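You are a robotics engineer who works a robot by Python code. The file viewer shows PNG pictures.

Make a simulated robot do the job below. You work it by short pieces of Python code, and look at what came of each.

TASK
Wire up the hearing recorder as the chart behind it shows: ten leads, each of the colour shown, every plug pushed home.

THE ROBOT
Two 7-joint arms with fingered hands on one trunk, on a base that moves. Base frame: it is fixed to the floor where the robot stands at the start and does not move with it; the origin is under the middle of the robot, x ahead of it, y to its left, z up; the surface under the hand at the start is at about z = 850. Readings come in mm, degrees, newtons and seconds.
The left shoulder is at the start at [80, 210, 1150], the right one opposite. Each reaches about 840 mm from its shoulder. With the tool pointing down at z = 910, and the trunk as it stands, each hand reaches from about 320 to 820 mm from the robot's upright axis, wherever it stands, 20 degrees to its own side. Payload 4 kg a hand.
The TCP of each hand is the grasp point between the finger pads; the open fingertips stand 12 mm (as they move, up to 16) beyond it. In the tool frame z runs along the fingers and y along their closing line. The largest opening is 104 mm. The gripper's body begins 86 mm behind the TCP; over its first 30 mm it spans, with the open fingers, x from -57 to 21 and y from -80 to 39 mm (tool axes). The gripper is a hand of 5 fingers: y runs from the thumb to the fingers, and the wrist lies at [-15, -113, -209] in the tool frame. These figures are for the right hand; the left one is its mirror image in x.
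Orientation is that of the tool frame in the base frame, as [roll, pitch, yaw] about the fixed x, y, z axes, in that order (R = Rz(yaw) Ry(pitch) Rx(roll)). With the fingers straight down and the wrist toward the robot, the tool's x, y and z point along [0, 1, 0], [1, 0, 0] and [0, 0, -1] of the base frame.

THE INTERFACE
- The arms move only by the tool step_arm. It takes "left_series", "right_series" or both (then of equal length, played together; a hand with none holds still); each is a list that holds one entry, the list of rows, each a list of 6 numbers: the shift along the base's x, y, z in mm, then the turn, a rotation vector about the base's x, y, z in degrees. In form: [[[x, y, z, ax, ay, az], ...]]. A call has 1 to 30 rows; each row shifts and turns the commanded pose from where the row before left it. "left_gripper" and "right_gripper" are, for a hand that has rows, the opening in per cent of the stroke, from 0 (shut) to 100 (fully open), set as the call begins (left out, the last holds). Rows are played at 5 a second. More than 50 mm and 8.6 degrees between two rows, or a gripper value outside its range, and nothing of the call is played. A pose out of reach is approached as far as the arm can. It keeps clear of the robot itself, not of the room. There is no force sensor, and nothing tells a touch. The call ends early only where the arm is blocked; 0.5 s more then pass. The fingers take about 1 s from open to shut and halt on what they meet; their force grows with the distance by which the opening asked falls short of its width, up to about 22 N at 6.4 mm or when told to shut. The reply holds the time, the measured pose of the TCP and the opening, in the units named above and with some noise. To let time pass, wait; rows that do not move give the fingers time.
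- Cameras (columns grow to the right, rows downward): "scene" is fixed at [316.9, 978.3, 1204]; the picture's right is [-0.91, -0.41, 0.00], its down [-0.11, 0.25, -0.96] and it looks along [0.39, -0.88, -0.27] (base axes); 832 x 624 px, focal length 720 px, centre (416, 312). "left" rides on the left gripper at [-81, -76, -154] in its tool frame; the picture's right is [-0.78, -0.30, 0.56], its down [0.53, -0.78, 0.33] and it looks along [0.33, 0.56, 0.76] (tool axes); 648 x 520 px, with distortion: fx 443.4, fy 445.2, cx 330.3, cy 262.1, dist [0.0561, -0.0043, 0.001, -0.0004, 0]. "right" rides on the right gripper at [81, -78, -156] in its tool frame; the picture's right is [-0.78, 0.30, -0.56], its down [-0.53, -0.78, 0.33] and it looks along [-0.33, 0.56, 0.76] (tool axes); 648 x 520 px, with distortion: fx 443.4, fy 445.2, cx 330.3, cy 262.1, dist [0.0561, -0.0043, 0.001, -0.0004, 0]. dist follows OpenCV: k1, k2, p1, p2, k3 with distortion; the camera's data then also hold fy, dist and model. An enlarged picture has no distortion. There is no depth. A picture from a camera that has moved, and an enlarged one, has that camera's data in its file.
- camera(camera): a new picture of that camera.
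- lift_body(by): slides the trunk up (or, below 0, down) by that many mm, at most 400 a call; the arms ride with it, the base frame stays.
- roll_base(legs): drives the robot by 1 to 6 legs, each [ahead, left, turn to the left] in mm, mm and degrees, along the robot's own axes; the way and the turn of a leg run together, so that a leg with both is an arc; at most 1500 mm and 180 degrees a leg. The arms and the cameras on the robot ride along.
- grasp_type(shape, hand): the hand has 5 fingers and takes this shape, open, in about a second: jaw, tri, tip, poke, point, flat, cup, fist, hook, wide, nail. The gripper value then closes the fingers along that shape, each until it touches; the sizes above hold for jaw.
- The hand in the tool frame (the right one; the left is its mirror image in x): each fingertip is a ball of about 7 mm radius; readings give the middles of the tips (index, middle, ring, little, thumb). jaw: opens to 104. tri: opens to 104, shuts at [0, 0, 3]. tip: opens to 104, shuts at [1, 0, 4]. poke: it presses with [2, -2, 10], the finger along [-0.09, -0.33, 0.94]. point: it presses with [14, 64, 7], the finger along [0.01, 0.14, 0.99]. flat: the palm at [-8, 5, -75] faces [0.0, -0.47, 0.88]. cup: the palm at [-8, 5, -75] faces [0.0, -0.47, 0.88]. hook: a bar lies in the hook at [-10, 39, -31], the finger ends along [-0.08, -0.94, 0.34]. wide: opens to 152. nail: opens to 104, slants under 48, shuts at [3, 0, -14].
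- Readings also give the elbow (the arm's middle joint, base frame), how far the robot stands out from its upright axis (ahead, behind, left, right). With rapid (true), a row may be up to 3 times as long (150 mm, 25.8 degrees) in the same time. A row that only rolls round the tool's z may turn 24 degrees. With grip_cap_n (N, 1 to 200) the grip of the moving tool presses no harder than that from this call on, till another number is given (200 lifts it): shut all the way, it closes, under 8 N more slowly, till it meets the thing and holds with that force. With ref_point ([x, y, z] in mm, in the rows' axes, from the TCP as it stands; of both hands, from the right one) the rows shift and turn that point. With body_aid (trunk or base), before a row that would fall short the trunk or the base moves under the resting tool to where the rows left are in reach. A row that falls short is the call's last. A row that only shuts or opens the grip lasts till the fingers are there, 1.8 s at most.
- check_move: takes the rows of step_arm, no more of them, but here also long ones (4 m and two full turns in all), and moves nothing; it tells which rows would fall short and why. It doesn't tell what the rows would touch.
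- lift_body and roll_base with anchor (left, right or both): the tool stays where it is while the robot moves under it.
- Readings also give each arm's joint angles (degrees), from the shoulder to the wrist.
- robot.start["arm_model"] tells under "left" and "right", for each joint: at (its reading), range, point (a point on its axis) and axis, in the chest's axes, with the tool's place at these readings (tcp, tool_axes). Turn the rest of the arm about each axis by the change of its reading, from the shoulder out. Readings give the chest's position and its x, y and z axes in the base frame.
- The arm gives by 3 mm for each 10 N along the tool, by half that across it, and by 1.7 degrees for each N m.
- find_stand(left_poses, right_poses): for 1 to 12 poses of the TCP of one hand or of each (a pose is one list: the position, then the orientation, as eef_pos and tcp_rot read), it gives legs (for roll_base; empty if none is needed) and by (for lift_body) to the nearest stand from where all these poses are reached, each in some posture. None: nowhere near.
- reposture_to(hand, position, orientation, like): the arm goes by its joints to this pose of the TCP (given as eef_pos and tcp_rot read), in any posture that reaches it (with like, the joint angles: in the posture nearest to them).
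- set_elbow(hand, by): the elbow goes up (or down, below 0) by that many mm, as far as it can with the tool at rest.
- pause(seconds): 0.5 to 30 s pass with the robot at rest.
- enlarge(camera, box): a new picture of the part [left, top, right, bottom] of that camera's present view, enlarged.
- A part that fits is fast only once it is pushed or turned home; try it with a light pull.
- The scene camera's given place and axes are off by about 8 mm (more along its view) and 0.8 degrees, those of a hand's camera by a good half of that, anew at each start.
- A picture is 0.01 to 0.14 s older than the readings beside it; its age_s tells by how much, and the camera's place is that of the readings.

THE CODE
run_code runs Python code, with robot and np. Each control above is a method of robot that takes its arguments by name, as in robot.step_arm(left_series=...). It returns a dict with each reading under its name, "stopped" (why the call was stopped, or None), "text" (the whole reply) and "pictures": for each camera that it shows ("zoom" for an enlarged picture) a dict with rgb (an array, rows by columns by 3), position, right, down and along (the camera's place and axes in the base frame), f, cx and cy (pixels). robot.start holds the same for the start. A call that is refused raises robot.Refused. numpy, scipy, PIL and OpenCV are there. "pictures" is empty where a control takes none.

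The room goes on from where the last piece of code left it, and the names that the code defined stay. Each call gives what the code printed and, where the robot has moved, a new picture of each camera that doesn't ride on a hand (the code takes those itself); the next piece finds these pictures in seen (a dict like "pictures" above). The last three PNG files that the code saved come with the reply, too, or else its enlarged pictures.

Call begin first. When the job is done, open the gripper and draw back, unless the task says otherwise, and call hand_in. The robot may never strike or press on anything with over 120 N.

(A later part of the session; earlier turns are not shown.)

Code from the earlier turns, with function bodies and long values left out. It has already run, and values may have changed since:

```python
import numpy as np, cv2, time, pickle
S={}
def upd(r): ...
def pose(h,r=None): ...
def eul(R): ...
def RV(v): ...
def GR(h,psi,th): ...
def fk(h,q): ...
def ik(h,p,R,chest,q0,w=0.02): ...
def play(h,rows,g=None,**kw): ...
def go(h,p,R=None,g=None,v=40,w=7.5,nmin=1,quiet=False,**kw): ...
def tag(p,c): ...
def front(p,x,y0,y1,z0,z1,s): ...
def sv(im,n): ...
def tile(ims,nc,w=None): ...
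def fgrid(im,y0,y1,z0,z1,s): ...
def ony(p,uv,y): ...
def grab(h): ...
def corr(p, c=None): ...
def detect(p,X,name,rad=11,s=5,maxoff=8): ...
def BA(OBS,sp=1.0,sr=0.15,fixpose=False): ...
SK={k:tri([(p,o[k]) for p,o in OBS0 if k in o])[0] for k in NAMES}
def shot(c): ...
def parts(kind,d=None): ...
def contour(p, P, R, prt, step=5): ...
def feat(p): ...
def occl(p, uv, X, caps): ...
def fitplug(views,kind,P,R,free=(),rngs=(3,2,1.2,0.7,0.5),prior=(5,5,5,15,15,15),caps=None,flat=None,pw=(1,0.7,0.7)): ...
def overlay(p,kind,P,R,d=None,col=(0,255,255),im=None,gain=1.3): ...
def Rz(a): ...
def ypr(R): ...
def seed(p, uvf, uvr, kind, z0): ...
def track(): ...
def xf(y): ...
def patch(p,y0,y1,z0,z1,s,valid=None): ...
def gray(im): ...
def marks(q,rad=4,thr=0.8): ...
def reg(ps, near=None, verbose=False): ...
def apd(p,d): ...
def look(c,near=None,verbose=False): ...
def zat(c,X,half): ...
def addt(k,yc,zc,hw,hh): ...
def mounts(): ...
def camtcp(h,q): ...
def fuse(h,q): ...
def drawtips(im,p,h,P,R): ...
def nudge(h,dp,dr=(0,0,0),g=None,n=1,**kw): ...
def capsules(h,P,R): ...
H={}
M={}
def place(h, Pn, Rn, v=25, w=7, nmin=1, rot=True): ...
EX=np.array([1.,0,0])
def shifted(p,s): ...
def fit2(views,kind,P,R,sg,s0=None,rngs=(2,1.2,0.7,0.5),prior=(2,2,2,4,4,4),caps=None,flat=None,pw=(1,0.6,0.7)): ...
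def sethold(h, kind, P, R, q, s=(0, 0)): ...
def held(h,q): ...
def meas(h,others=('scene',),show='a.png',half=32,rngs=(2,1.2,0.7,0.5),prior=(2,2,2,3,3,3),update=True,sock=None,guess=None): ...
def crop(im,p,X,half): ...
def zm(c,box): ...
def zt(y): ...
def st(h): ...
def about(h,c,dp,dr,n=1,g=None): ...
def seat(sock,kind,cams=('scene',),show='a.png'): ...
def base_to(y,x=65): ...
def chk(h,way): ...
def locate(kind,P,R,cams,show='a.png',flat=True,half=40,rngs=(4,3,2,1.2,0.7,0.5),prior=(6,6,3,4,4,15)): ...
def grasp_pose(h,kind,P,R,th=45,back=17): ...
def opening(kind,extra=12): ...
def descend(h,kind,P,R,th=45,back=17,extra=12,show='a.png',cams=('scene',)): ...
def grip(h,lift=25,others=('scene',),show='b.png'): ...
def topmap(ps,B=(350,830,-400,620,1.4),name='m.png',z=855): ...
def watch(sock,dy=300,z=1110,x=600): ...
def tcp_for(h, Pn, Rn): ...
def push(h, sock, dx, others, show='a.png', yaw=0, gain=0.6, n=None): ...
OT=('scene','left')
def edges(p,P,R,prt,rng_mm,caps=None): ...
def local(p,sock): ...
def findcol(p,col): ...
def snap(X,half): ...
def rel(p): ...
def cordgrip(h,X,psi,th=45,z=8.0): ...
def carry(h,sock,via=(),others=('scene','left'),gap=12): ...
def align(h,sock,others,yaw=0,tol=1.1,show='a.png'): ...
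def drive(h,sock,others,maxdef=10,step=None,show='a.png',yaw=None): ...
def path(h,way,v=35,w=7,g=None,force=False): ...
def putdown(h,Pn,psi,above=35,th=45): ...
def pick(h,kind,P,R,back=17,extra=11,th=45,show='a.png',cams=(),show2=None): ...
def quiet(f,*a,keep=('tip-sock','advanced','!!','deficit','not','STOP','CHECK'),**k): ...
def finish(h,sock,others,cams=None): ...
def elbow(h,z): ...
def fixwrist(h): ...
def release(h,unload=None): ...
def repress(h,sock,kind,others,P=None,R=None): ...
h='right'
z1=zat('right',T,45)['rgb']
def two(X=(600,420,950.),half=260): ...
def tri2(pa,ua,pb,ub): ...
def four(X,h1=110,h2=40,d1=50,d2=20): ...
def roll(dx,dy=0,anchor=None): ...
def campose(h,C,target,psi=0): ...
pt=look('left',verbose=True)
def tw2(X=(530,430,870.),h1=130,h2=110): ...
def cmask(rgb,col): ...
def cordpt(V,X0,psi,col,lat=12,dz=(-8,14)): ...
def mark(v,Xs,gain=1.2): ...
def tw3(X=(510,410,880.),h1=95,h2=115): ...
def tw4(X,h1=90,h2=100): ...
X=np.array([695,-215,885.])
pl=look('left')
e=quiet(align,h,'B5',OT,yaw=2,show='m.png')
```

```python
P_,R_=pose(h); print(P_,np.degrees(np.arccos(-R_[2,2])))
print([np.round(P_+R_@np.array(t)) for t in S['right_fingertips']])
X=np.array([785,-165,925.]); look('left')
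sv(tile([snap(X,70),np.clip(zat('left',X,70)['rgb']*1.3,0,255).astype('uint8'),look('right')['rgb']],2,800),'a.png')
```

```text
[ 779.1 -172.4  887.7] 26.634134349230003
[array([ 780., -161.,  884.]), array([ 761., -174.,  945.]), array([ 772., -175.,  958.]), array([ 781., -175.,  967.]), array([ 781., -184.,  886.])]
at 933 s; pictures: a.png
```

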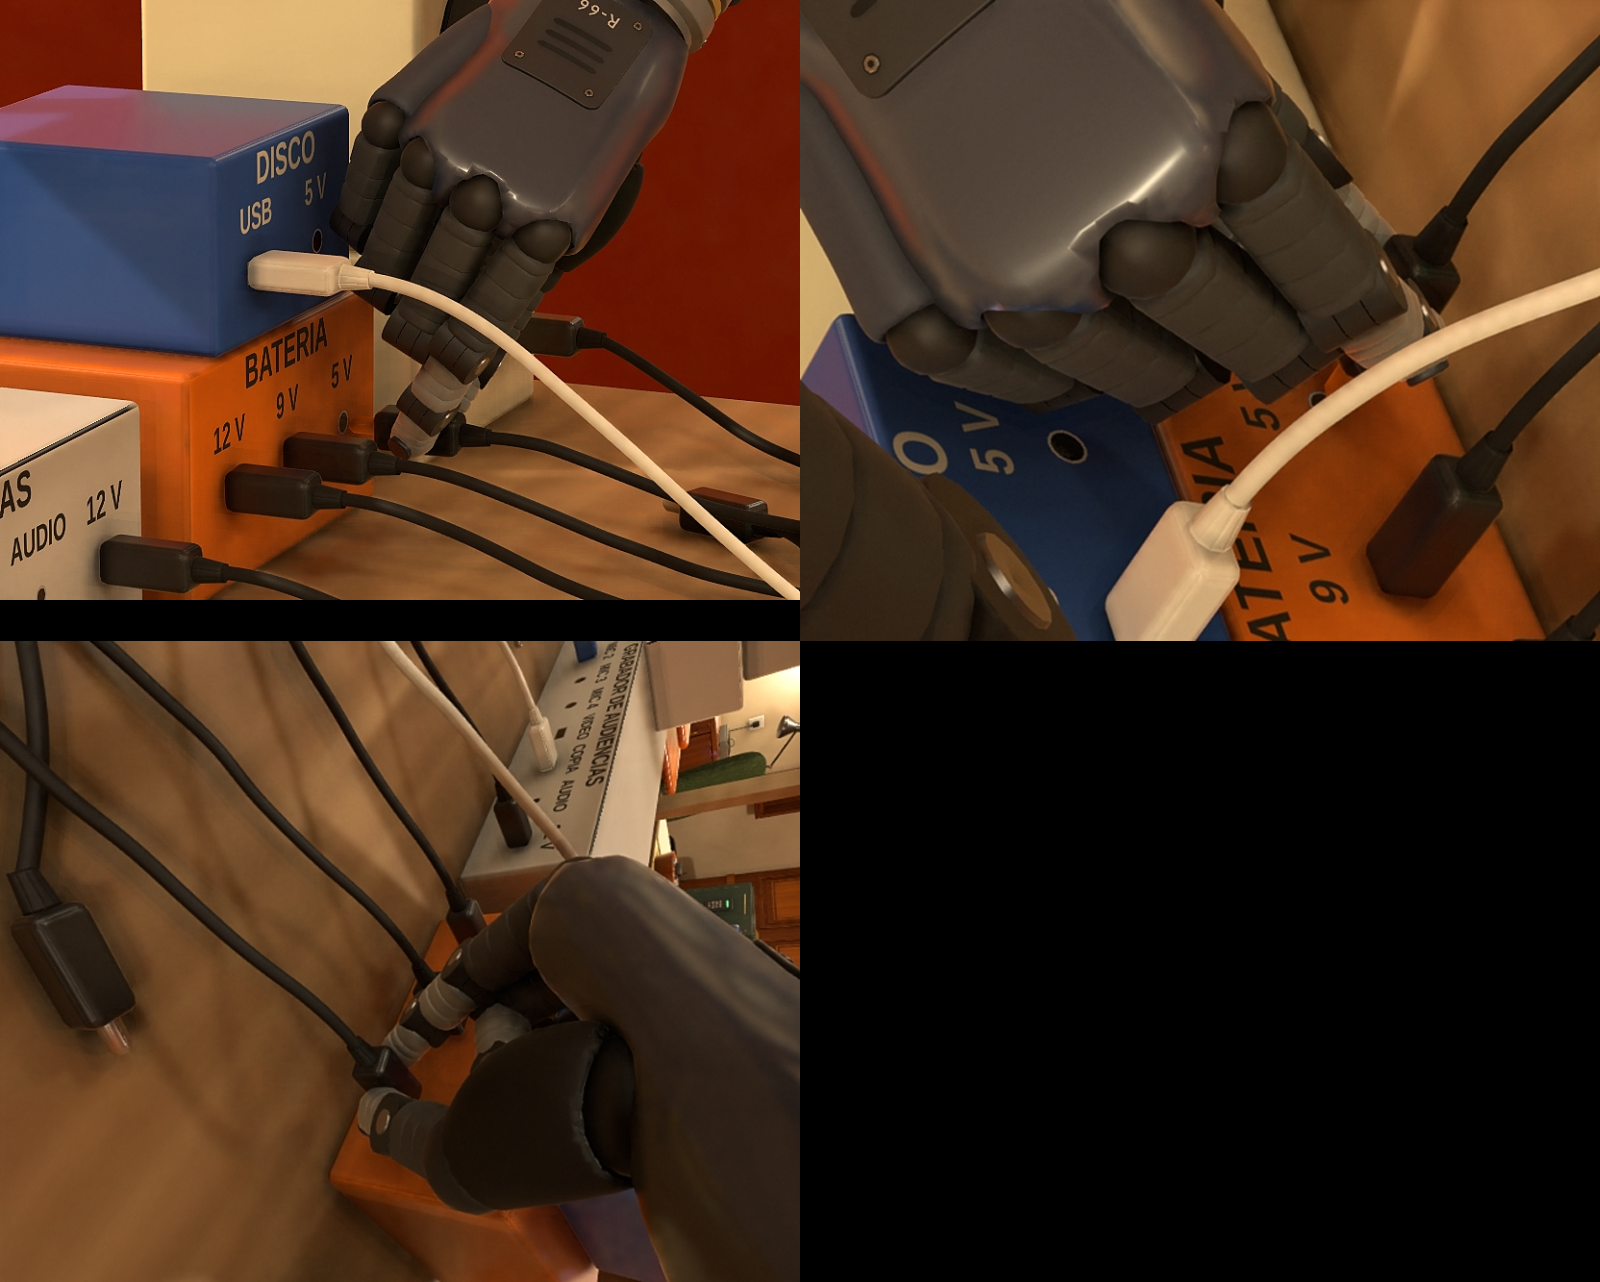

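```python
nudge(h,[-25,0,5],n=3); nudge(h,[-25,0,20],n=3)
Pd,Rd=putdown(h,[742,-175],0)
path(h,[(np.array([620,-200,1080.]),GR(h,0,55))])
P_,R_=pose(h)
upd(robot.reposture_to(hand=h,position=[float(x) for x in P_],orientation=[float(x) for x in eul(R_)],like=[42.,72.,-82.,100.,70.,-45.,-50.]))
print(S['right_joint angles'],S['right_elbow'],S['stopped'])
path(h,[(np.array([690,-175,968.]),GR(h,0,45))])
P,R=locate('dc',Pd,Rd,('right','left'))
```

```text
plug [ 747.32 -171.7   906.38] ypr [ 3.71 -1.09 -1.73] [(44, 44)] moved [ 1.29  1.59 -0.79] [-2.07 -1.14  1.22] sh [-0.32  0.4 ] reg 24 w 6.2
right at [ 722.9 -176.1  873.1] err [ 1.09 -1.84 -1.2 ] [-0.43  0.2  -0.56] elbow [340.0, -113.4, 1037.3] q [ -34.   59.   80.   69.   -3.  -80. -145.]
right at [ 622.2 -200.4 1079.3] err [ 2.2 -0.4 -0.7] [ 0.29 -0.1   0.41] elbow [334.4, -72.1, 1081.7] q [ -41.   70.   69.  108.   -7. -111. -139.]
[59.7, 78.7, -75.8, 107.6, 79.9, -43.6, -63.8] [268.9, -535.9, 1118.3] None
right at [ 689.7 -174.5  966.9] err [-0.3  0.5 -1.1] [-0.35  0.2  -0.25] elbow [324.9, -485.0, 1090.3] q [ 45.  71. -82.  85.  81. -41. -72.]
plug [ 739.3  -174.69  856.85] [6.15 5.97 0.17] [(69, 75), (53, 71)] sh [-0.41  0.03  0.41 -0.06] above table -0.88
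at 951 s; pictures: scene, a.png
```

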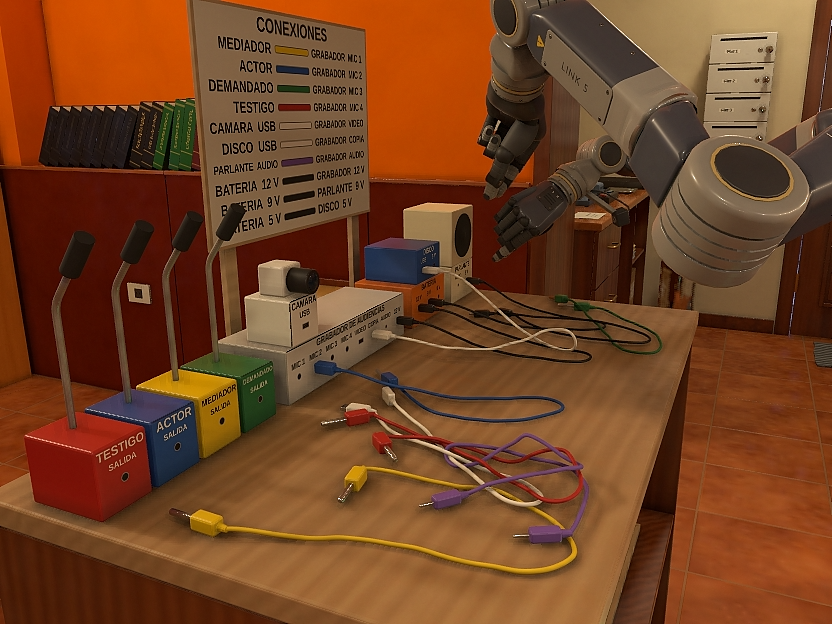

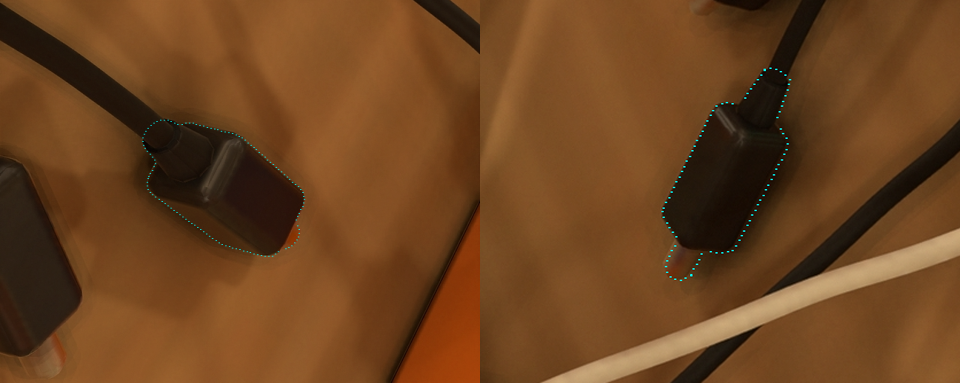

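```python
quiet(pick,h,'dc',P,R,show=None,extra=9)
nudge(h,[0,0,16],n=2); nudge(h,[-5,0,30],n=2)
carry(h,'B5')
e=quiet(align,h,'B5',OT,yaw=2,show='m.png'); print(e,'tilt',np.degrees(np.arccos(-pose(h)[1][2,2])))
```

```text
ypr [ 5.84  4.58 -1.98] [(36, 38)] w 8.9
right at [ 770.6 -172.3  885.1] err [ 1.97 -0.    0.21] [ 0.02 -0.27 -0.2 ] elbow [348.1, -425.9, 1039.6] q [  32.   61.  -75.   58.   95.  -33. -105.]
ypr [-3.78  1.33  0.67] [(20, 22), (43, 67), (14, 17)] w 8.9 tip-sock [-9.57 -1.33 -2.  ] front-sock [-18.85  -0.71  -1.79]
ypr [ 5.51 -0.34  0.95] [(27, 29), (41, 59), (10, 12)] w 8.9 tip-sock [-7.45  1.4  -0.62] front-sock [-16.71   0.5   -0.68]
ypr [ 2.38  0.16 -0.96] [(26, 30), (36, 55), (5, 8)] w 8.9 tip-sock [-2.4  -0.33 -0.03] front-sock [-11.69  -0.71  -0.01]
[-2.4  -0.33 -0.03] tilt 50.50028774679373
at 962 s; pictures: scene, m.png
```

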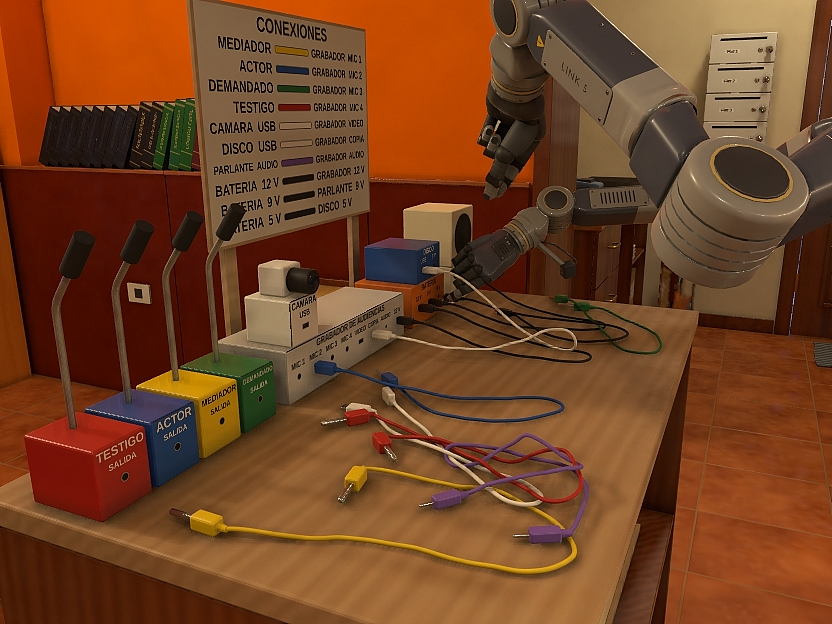

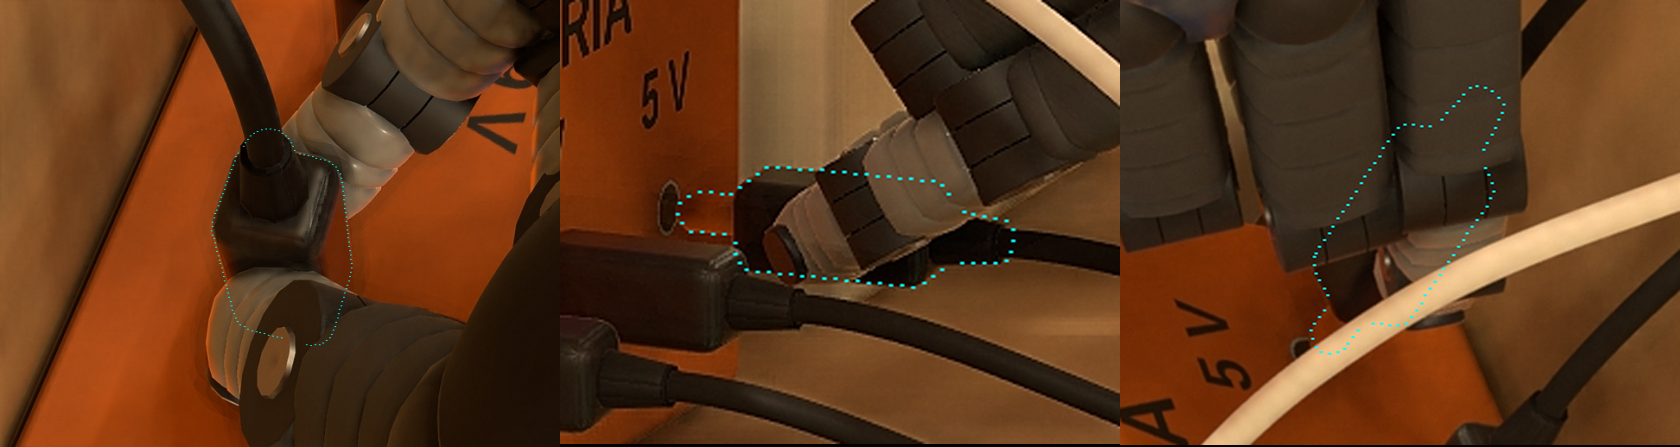

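```python
def gam(rgb,g=0.55): return (255*(np.clip(rgb,0,255)/255.)**g).astype('uint8')
def ovl(v,kind,P,R):
    w=dict(v); w['rgb']=gam(v['rgb']); return overlay(w,kind,P,R,gain=1.0)
X=SK['B5']-EX*18; look('left',X); look('right',X)
V=[local(zat(c,X,30),'B5') for c in ('scene','right','left')]
sv(tile([gam(v['rgb']) for v in V]+[ovl(v,'dc',M['P'],M['R']) for v in V],3,640),'a.png')
```

```text
at 962 s; pictures: a.png
```

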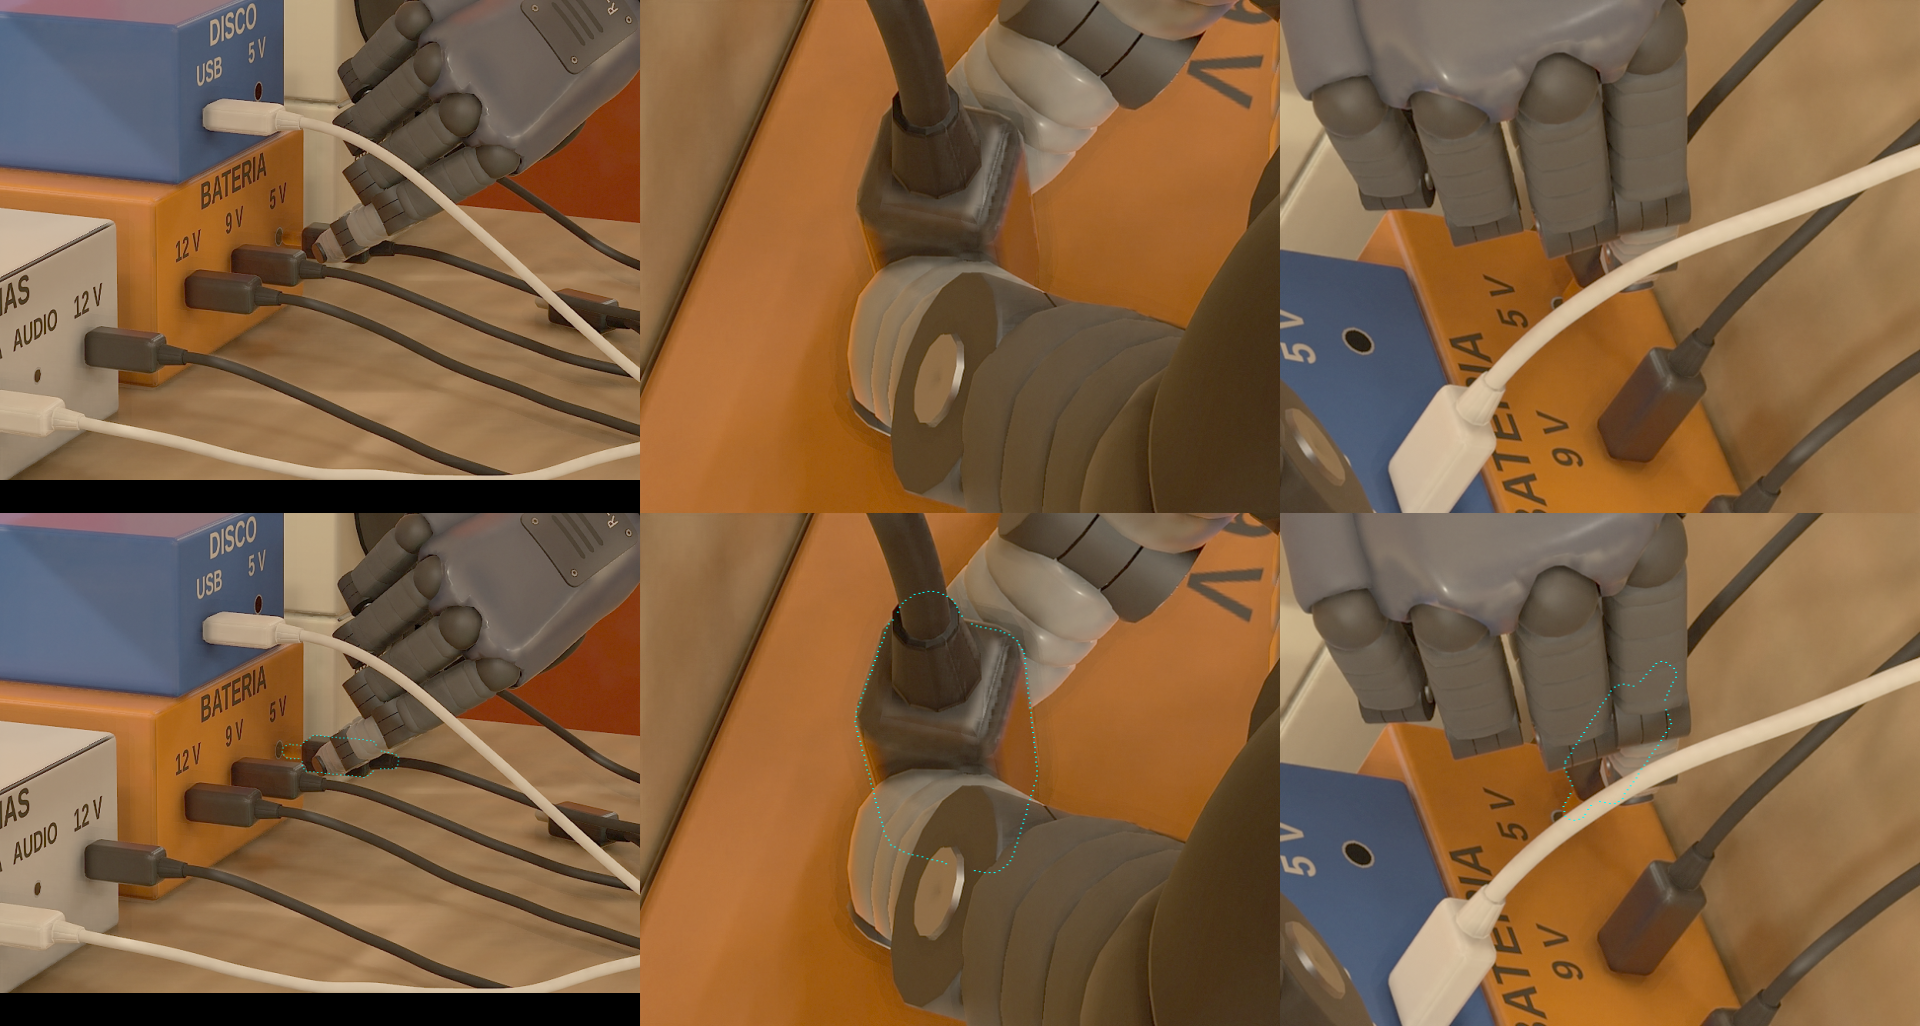

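```python
finish(h,'B5',OT,cams=OT+('right',))
```

```text
ypr [ 1.52  2.07 -0.39] [(21, 24), (29, 45), (7, 8)] w 8.9 tip-sock [ 1.61 -0.74 -0.09] front-sock [-7.68 -0.98  0.25] advanced 4.0 of 5.5, deficit 1.5
ypr [-1.6  -0.1   0.79] [(29, 31), (30, 45), (5, 8)] w 9.0 tip-sock [ 3.83 -0.71 -0.02] front-sock [-5.47 -0.45 -0.04] advanced 2.2 of 5.5, deficit 4.8
ypr [-2.97 -0.35  2.74] [(27, 29), (24, 32), (7, 13)] w 8.7 tip-sock [ 8.38 -1.11  0.21] front-sock [-0.91 -0.63  0.15] advanced 4.6 of 5.5, deficit 5.7
ypr [-4.47 -0.06  3.35] [(26, 27), (29, 37), (9, 16)] w 9.1 tip-sock [ 8.57 -1.54  0.51] front-sock [-0.71 -0.81  0.5 ] advanced 0.2 of 2.4, deficit 7.9
B5 front-sock [-0.3  -0.51  0.08] [-1.71  0.2   2.29] [(78, 99), (60, 66), (42, 46)] [(4, [-0.52, 0.18]), (2, [-0.12, -0.13]), (2, [-0.08, 0.01])]
at 970 s; pictures: scene, b.png, a.png
```

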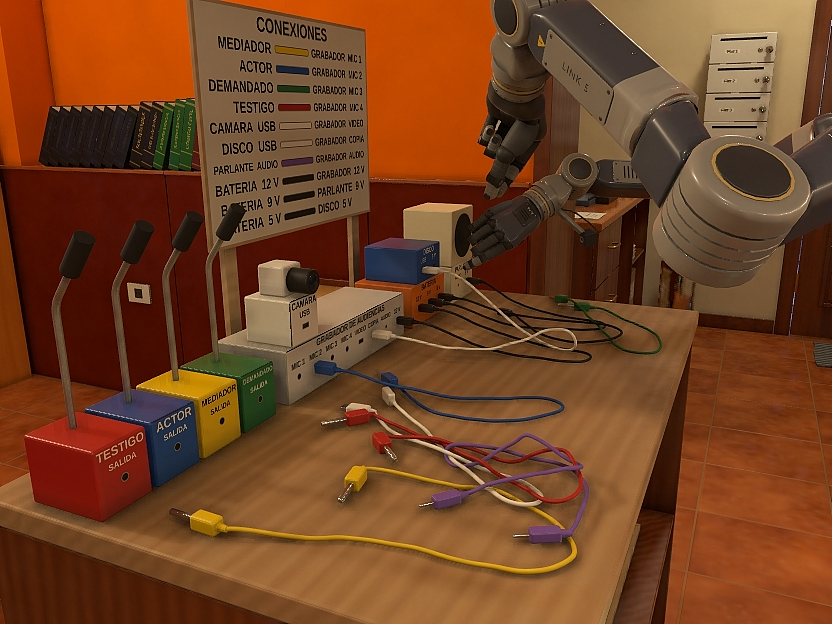

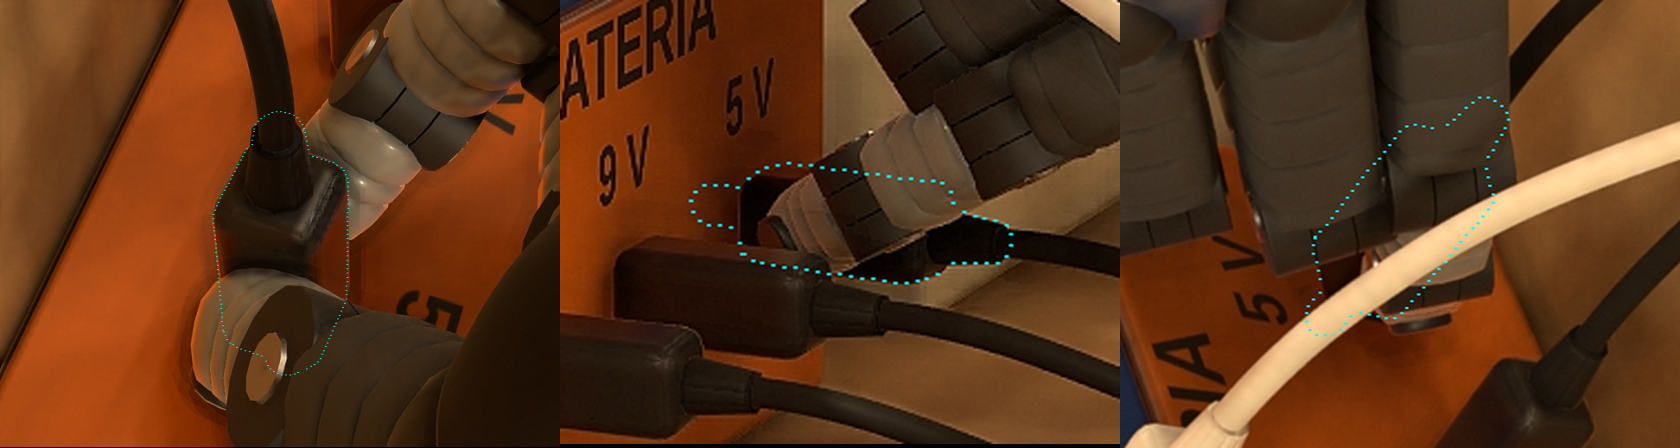

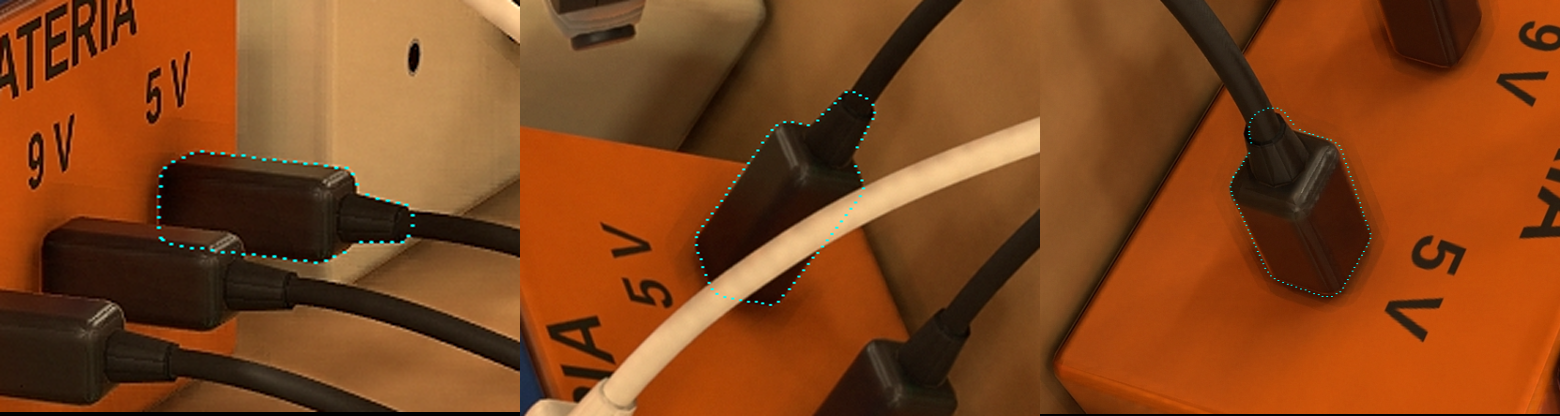

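```python
path(h,[(np.array([660,-195,970.]),GR(h,-20,45))])
ps=[look(c) for c in ('left','right')]
topmap(ps,B=(520,830,-340,-60,2.6))
P,R=locate('dc',np.array([705,-210,zt(-210)+5.6]),Rz(-20),('right','left'))
```

```text
right at [ 659.7 -194.6  967. ] err [-0.3  0.4 -3. ] [0.33 0.09 0.18] elbow [312.5, -491.7, 1079.4] q [ 48.  69. -85. 100.  44. -48. -28.]
plug [ 706.25 -209.98  856.3 ] [-20.47   0.2   -1.43] [(81, 83), (72, 97)] sh [-0.48 -0.74  0.61 -0.62] above table -1.49
at 972 s; pictures: scene, m.png, a.png
```

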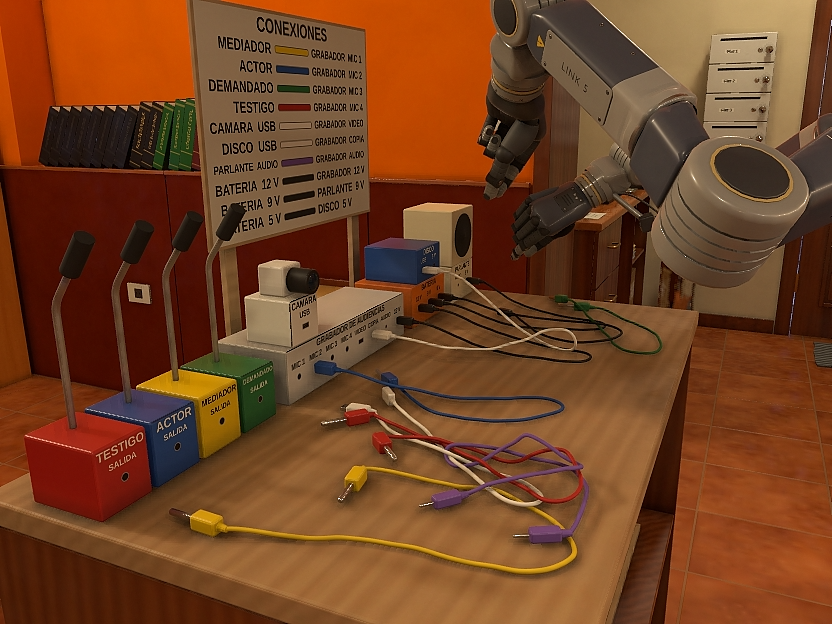

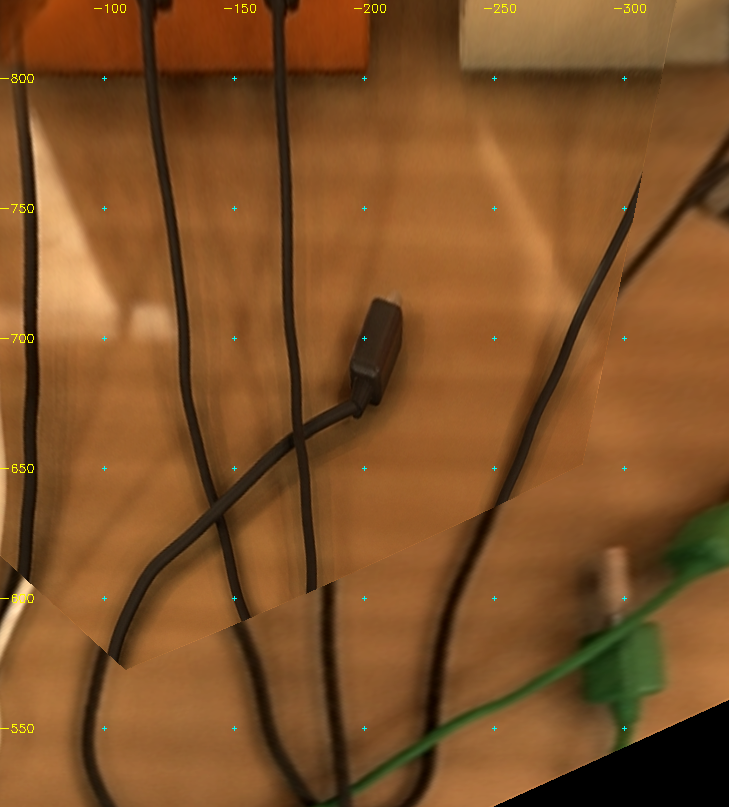

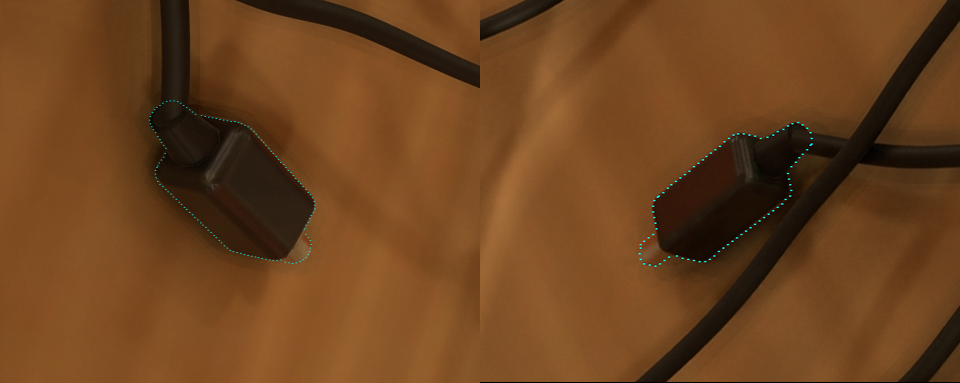

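```python
quiet(pick,h,'dc',P,R,show=None,extra=9)
nudge(h,[0,0,16],n=2); nudge(h,[-10,0,60],n=4)
watch('D5')
carry(h,'D5',via=[([700,-185,965],None)])
e=quiet(align,h,'D5',OT,yaw=2,show='m.png'); print(e,'tilt',np.degrees(np.arccos(-pose(h)[1][2,2])))
```

```text
ypr [-17.04  -1.91  -7.29] [(25, 27)] w 3.1
left at [ 599.5  147.2 1109. ] err [-0.5  0.7 -1. ] [0.  0.1 0. ] elbow [316.7, 383.2, 1122.0] q [ 49.  80. -51.  84.  96. -89. -66.]
right at [ 766.8 -150.8  946.4] err [ 0.28  1.15 -2.27] [0.01 0.22 0.12] elbow [369.2, -431.7, 1080.6] q [ 31.  70. -77.  62.  95. -37. -85.]
ypr [ 7.08  0.69 -3.87] [(24, 24), (54, 64), (37, 46)] w 1.8 tip-sock [-11.44   1.48  -2.03] front-sock [-20.66   0.33  -1.92]
ypr [ 1.69 -0.37  0.35] [(27, 29), (53, 74), (36, 40)] w 1.8 tip-sock [-7.26  0.02  1.09] front-sock [-16.55  -0.26   1.03]
ypr [-1.31 -0.05  3.2 ] [(35, 37), (49, 64), (44, 48)] w 2.3 tip-sock [-3.08 -0.62 -0.95] front-sock [-12.38  -0.41  -0.96]
ypr [0.33 0.31 1.68] [(33, 34), (44, 60), (48, 48)] w 3.1 tip-sock [-2.69 -0.16 -0.38] front-sock [-11.99  -0.21  -0.33]
[-2.69 -0.16 -0.38] tilt 43.788657183318435
at 984 s; pictures: scene, m.png
```

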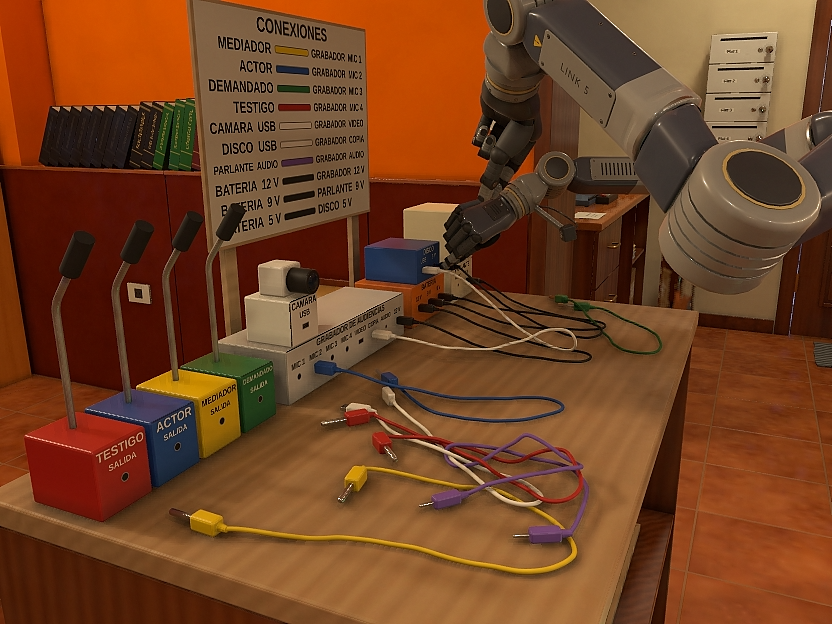

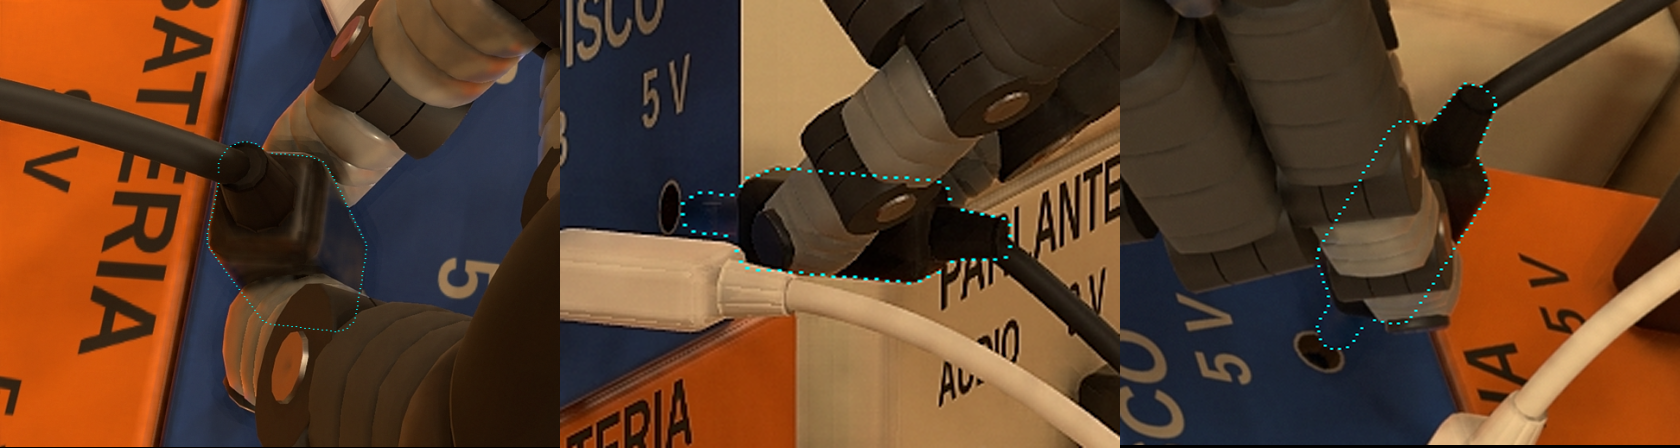

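```python
finish(h,'D5',OT,cams=OT+('right',))
```

```text
ypr [-3.35  3.07 -4.24] [(18, 22), (20, 36), (8, 9)] w 3.6 tip-sock [ 2.09 -4.05  1.91] front-sock [-7.18 -3.51  2.41] advanced 4.8 of 5.5, deficit 0.7
ypr [  4.38   3.92 -14.11] [(27, 30), (29, 42), (29, 36)] w 1.4 tip-sock [ 3.36 -0.95 -0.31] front-sock [-5.89 -1.66  0.33] advanced 1.3 of 5.5, deficit 4.9
ypr [-1.25  0.79 -5.22] [(29, 37), (32, 44), (23, 28)] w 1.3 tip-sock [ 9.14 -0.75 -0.46] front-sock [-0.16 -0.54 -0.33] advanced 5.7 of 5.5, deficit 4.7
ypr [-3.63  1.43 -3.99] [(23, 33), (33, 44), (21, 25)] w 1.3 tip-sock [ 9.24 -2.52 -0.6 ] front-sock [-0.03 -1.93 -0.37] advanced 0.1 of 2.0, deficit 6.5
D5 front-sock [-0.36 -0.19 -0.05] [-0.78  0.5  -0.66] [(74, 94), (51, 61), (52, 53)] [(8, [-0.72, 0.28]), (3, [-0.06, 0.03]), (3, [-0.06, -0.04])]
at 992 s; pictures: scene, b.png, a.png
```

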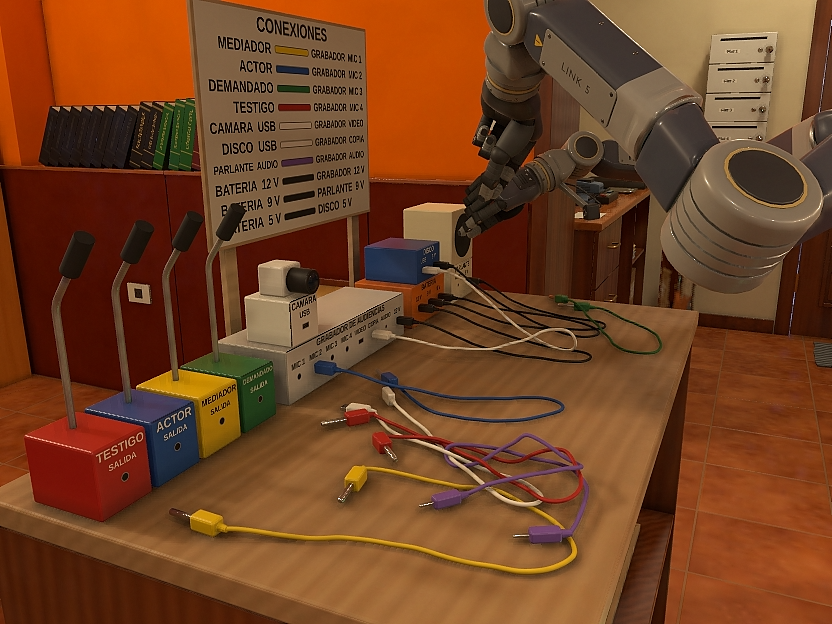

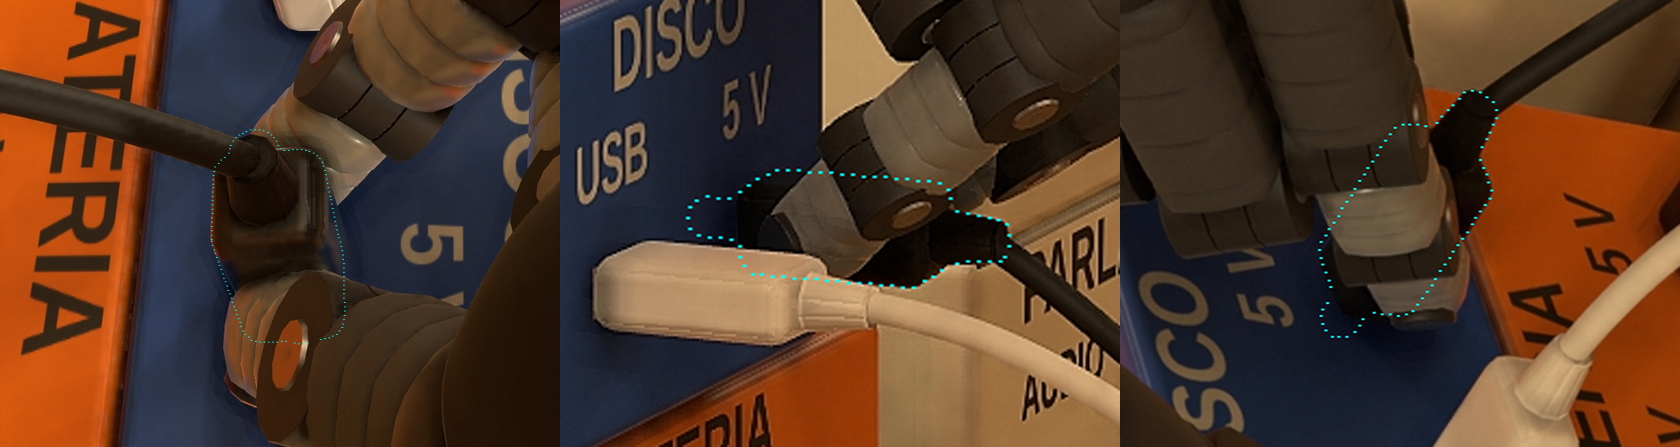

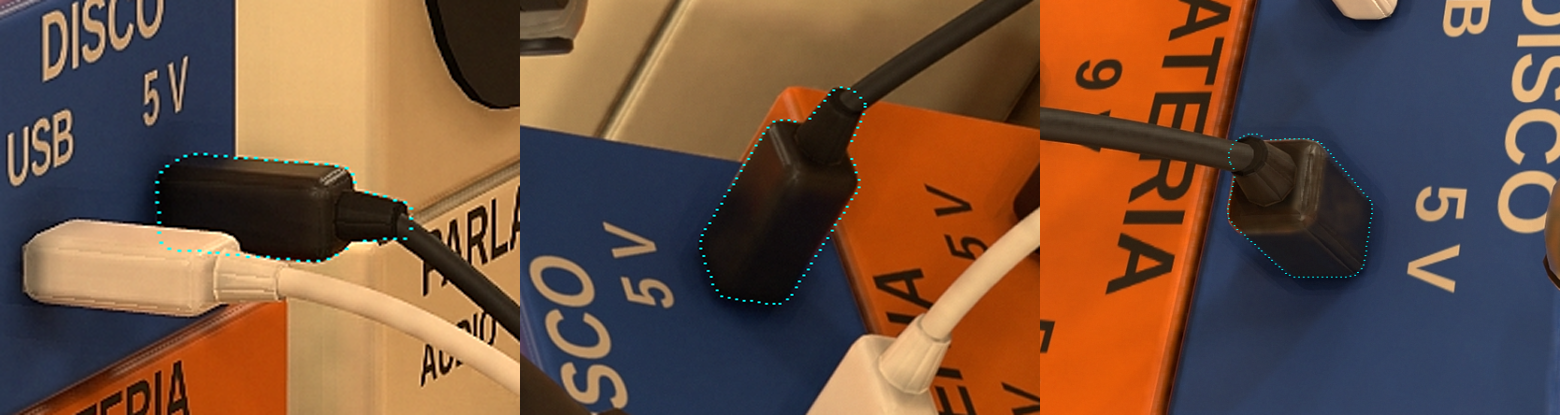

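```python
path(h,[(np.array([620,-170,1080.]),GR(h,0,45))])
path('left',[(np.array([540,190,1110.]),GR('left',0,25))])
base_to(280,-20)
def topview(C,tg):
    Tt,Gt=campose('left',np.array(C,float),tg); path('left',[(Tt,Gt)]); return look('left')
pt=topview([590,500,1290],[650,480,855])
z1=zat('left',np.array([560,380,860.]),230)
topmap([z1],B=(380,800,150,600,2.6),z=858)
sv(pt['rgb'],'a.png'); print(pt['position'])
```

```text
right at [ 618.4 -168.8 1079.9] err [-1.6  1.2 -0.1] [ 0.21  0.1  -0.19] elbow [306.7, -525.1, 1178.3] q [ 53.  89. -78. 103.  87. -46. -54.]
left at [ 539.6  188.6 1108.9] err [-0.4 -1.4 -1.1] [-0.09  0.   -0.14] elbow [265.1, 407.1, 1103.4] q [ 60.  76. -48.  94. 101. -94. -65.]
base [-18.5, 286.5, -0.7] None
CHECK left hand would fall short: row 2 (row 2: joint 4 at its end (1 is at the shoulder); short by 27.0 mm and 8.0 degrees; no clear posture reaches the last pose from here; it does with the base 100.0 mm ahead and 0.0 to the left; it does with the tool turned by [0.0, -26.0, -16.0] degrees about the base axes; with body_aid the robot looks for a place from which the rows are in reach)
Traceback (most recent call last):
  File "code159", line 6, in <module>
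    pt=topview([590,500,1290],[650,480,855])
  File "code159", line 5, in topview
    Tt,Gt=campose('left',np.array(C,float),tg); path('left',[(Tt,Gt)]); return look('left')
                                                ~~~~^^^^^^^^^^^^^^^^^^
  File "code88", line 8, in path
    r=_path0(h,way,v,w,g,force); e=S[h+'_elbow']
RuntimeError: not in reach
at 998 s; pictures: scene
```

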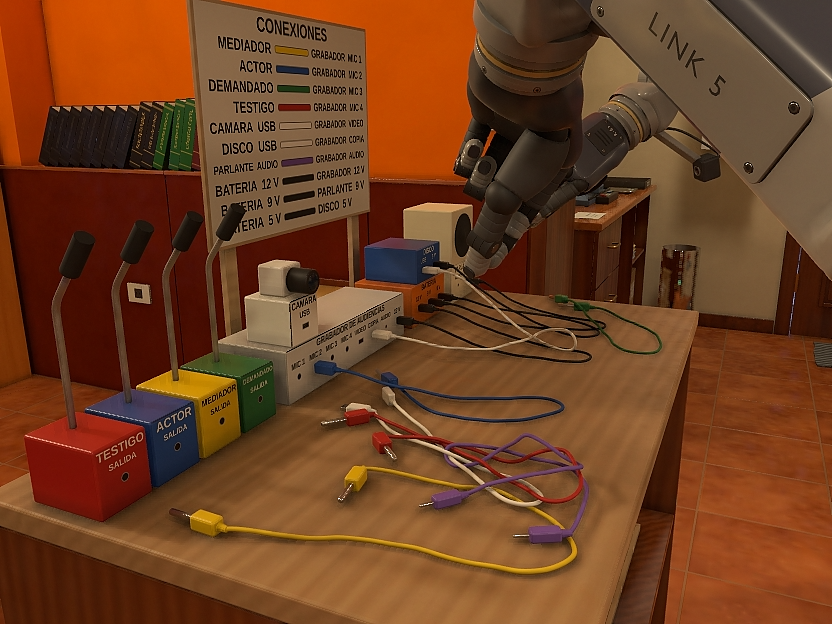

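```python
base_to(280,55)
pt=topview([570,490,1260],[640,480,855])
z1=zat('left',np.array([560,370,860.]),210)
topmap([z1],B=(380,800,150,600,2.6),z=858)
sv(pt['rgb'],'a.png'); print(pt['position'])
```

```text
base [58.9, 279.0, 0.5] None
left at [ 617.1  519.8 1062.2] err [ 1.57  0.77 -2.18] [ 0.09 -0.34 -0.11] elbow [404.7, 621.0, 1218.8] q [  21.   98.  -77.   41.   93. -111.  -60.]
[ 570.04  490.39 1257.94]
at 1002 s; pictures: scene, m.png, a.png
```

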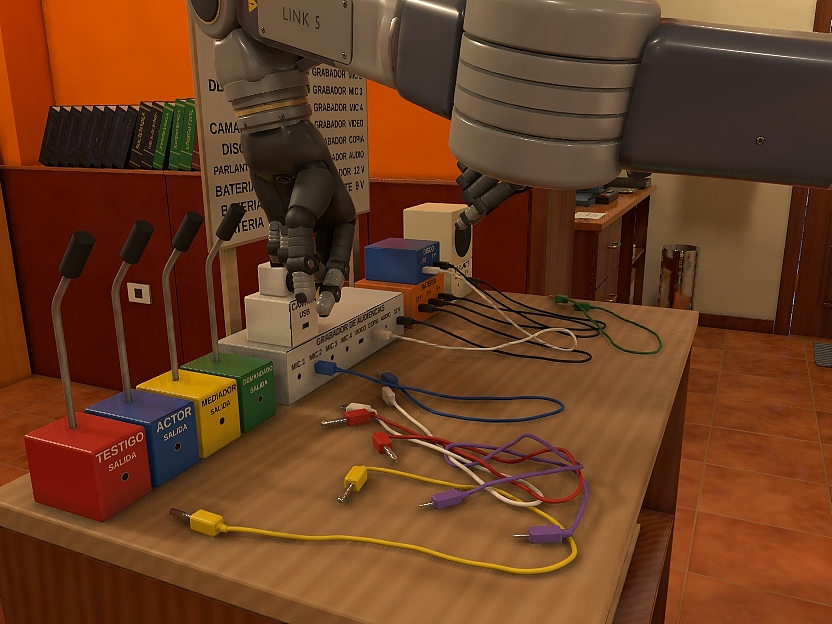

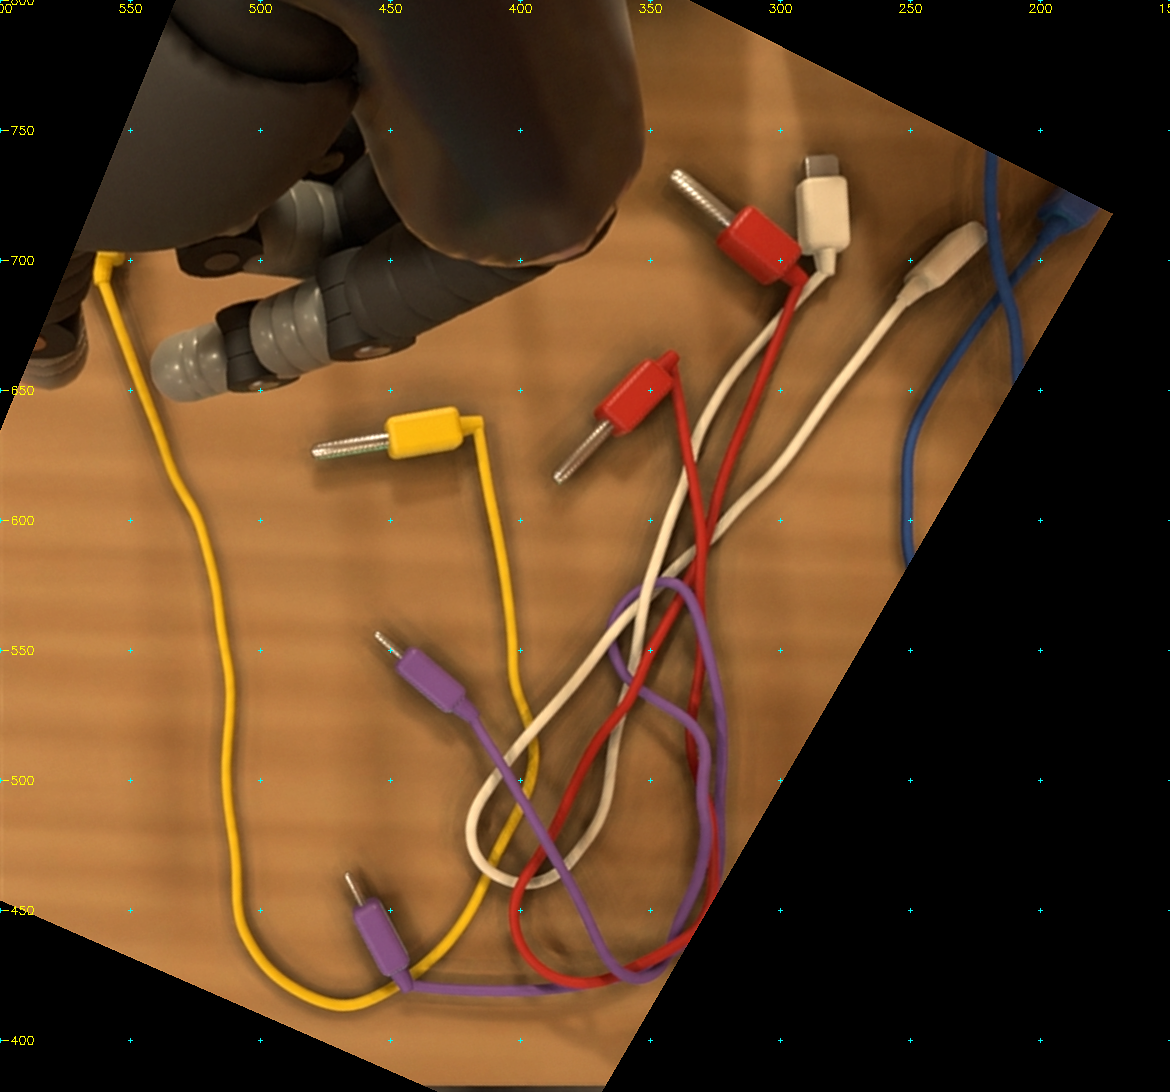

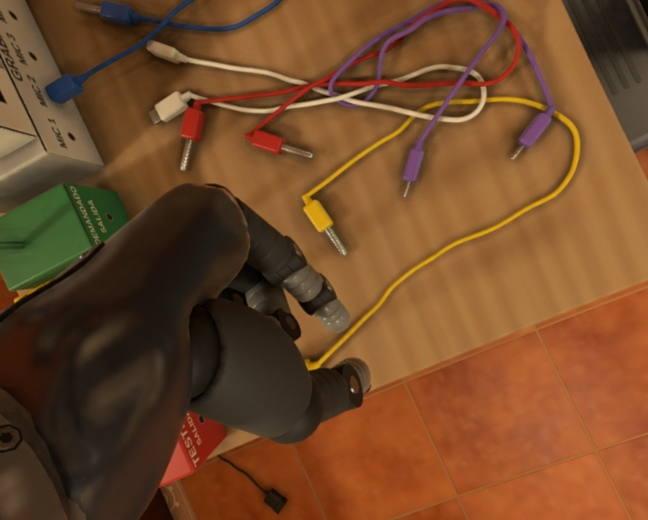

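```python
X=np.array([560,345,862.]); X2=np.array([470,330,865.])
ims=[zat('left',X,45),zat('scene',X,45),zat('left',X2,70),zat('scene',X2,70)]
sv(tile([gam(i['rgb'],0.75) for i in ims],2,900),'a.png')
```

```text
at 1002 s; pictures: a.png
```

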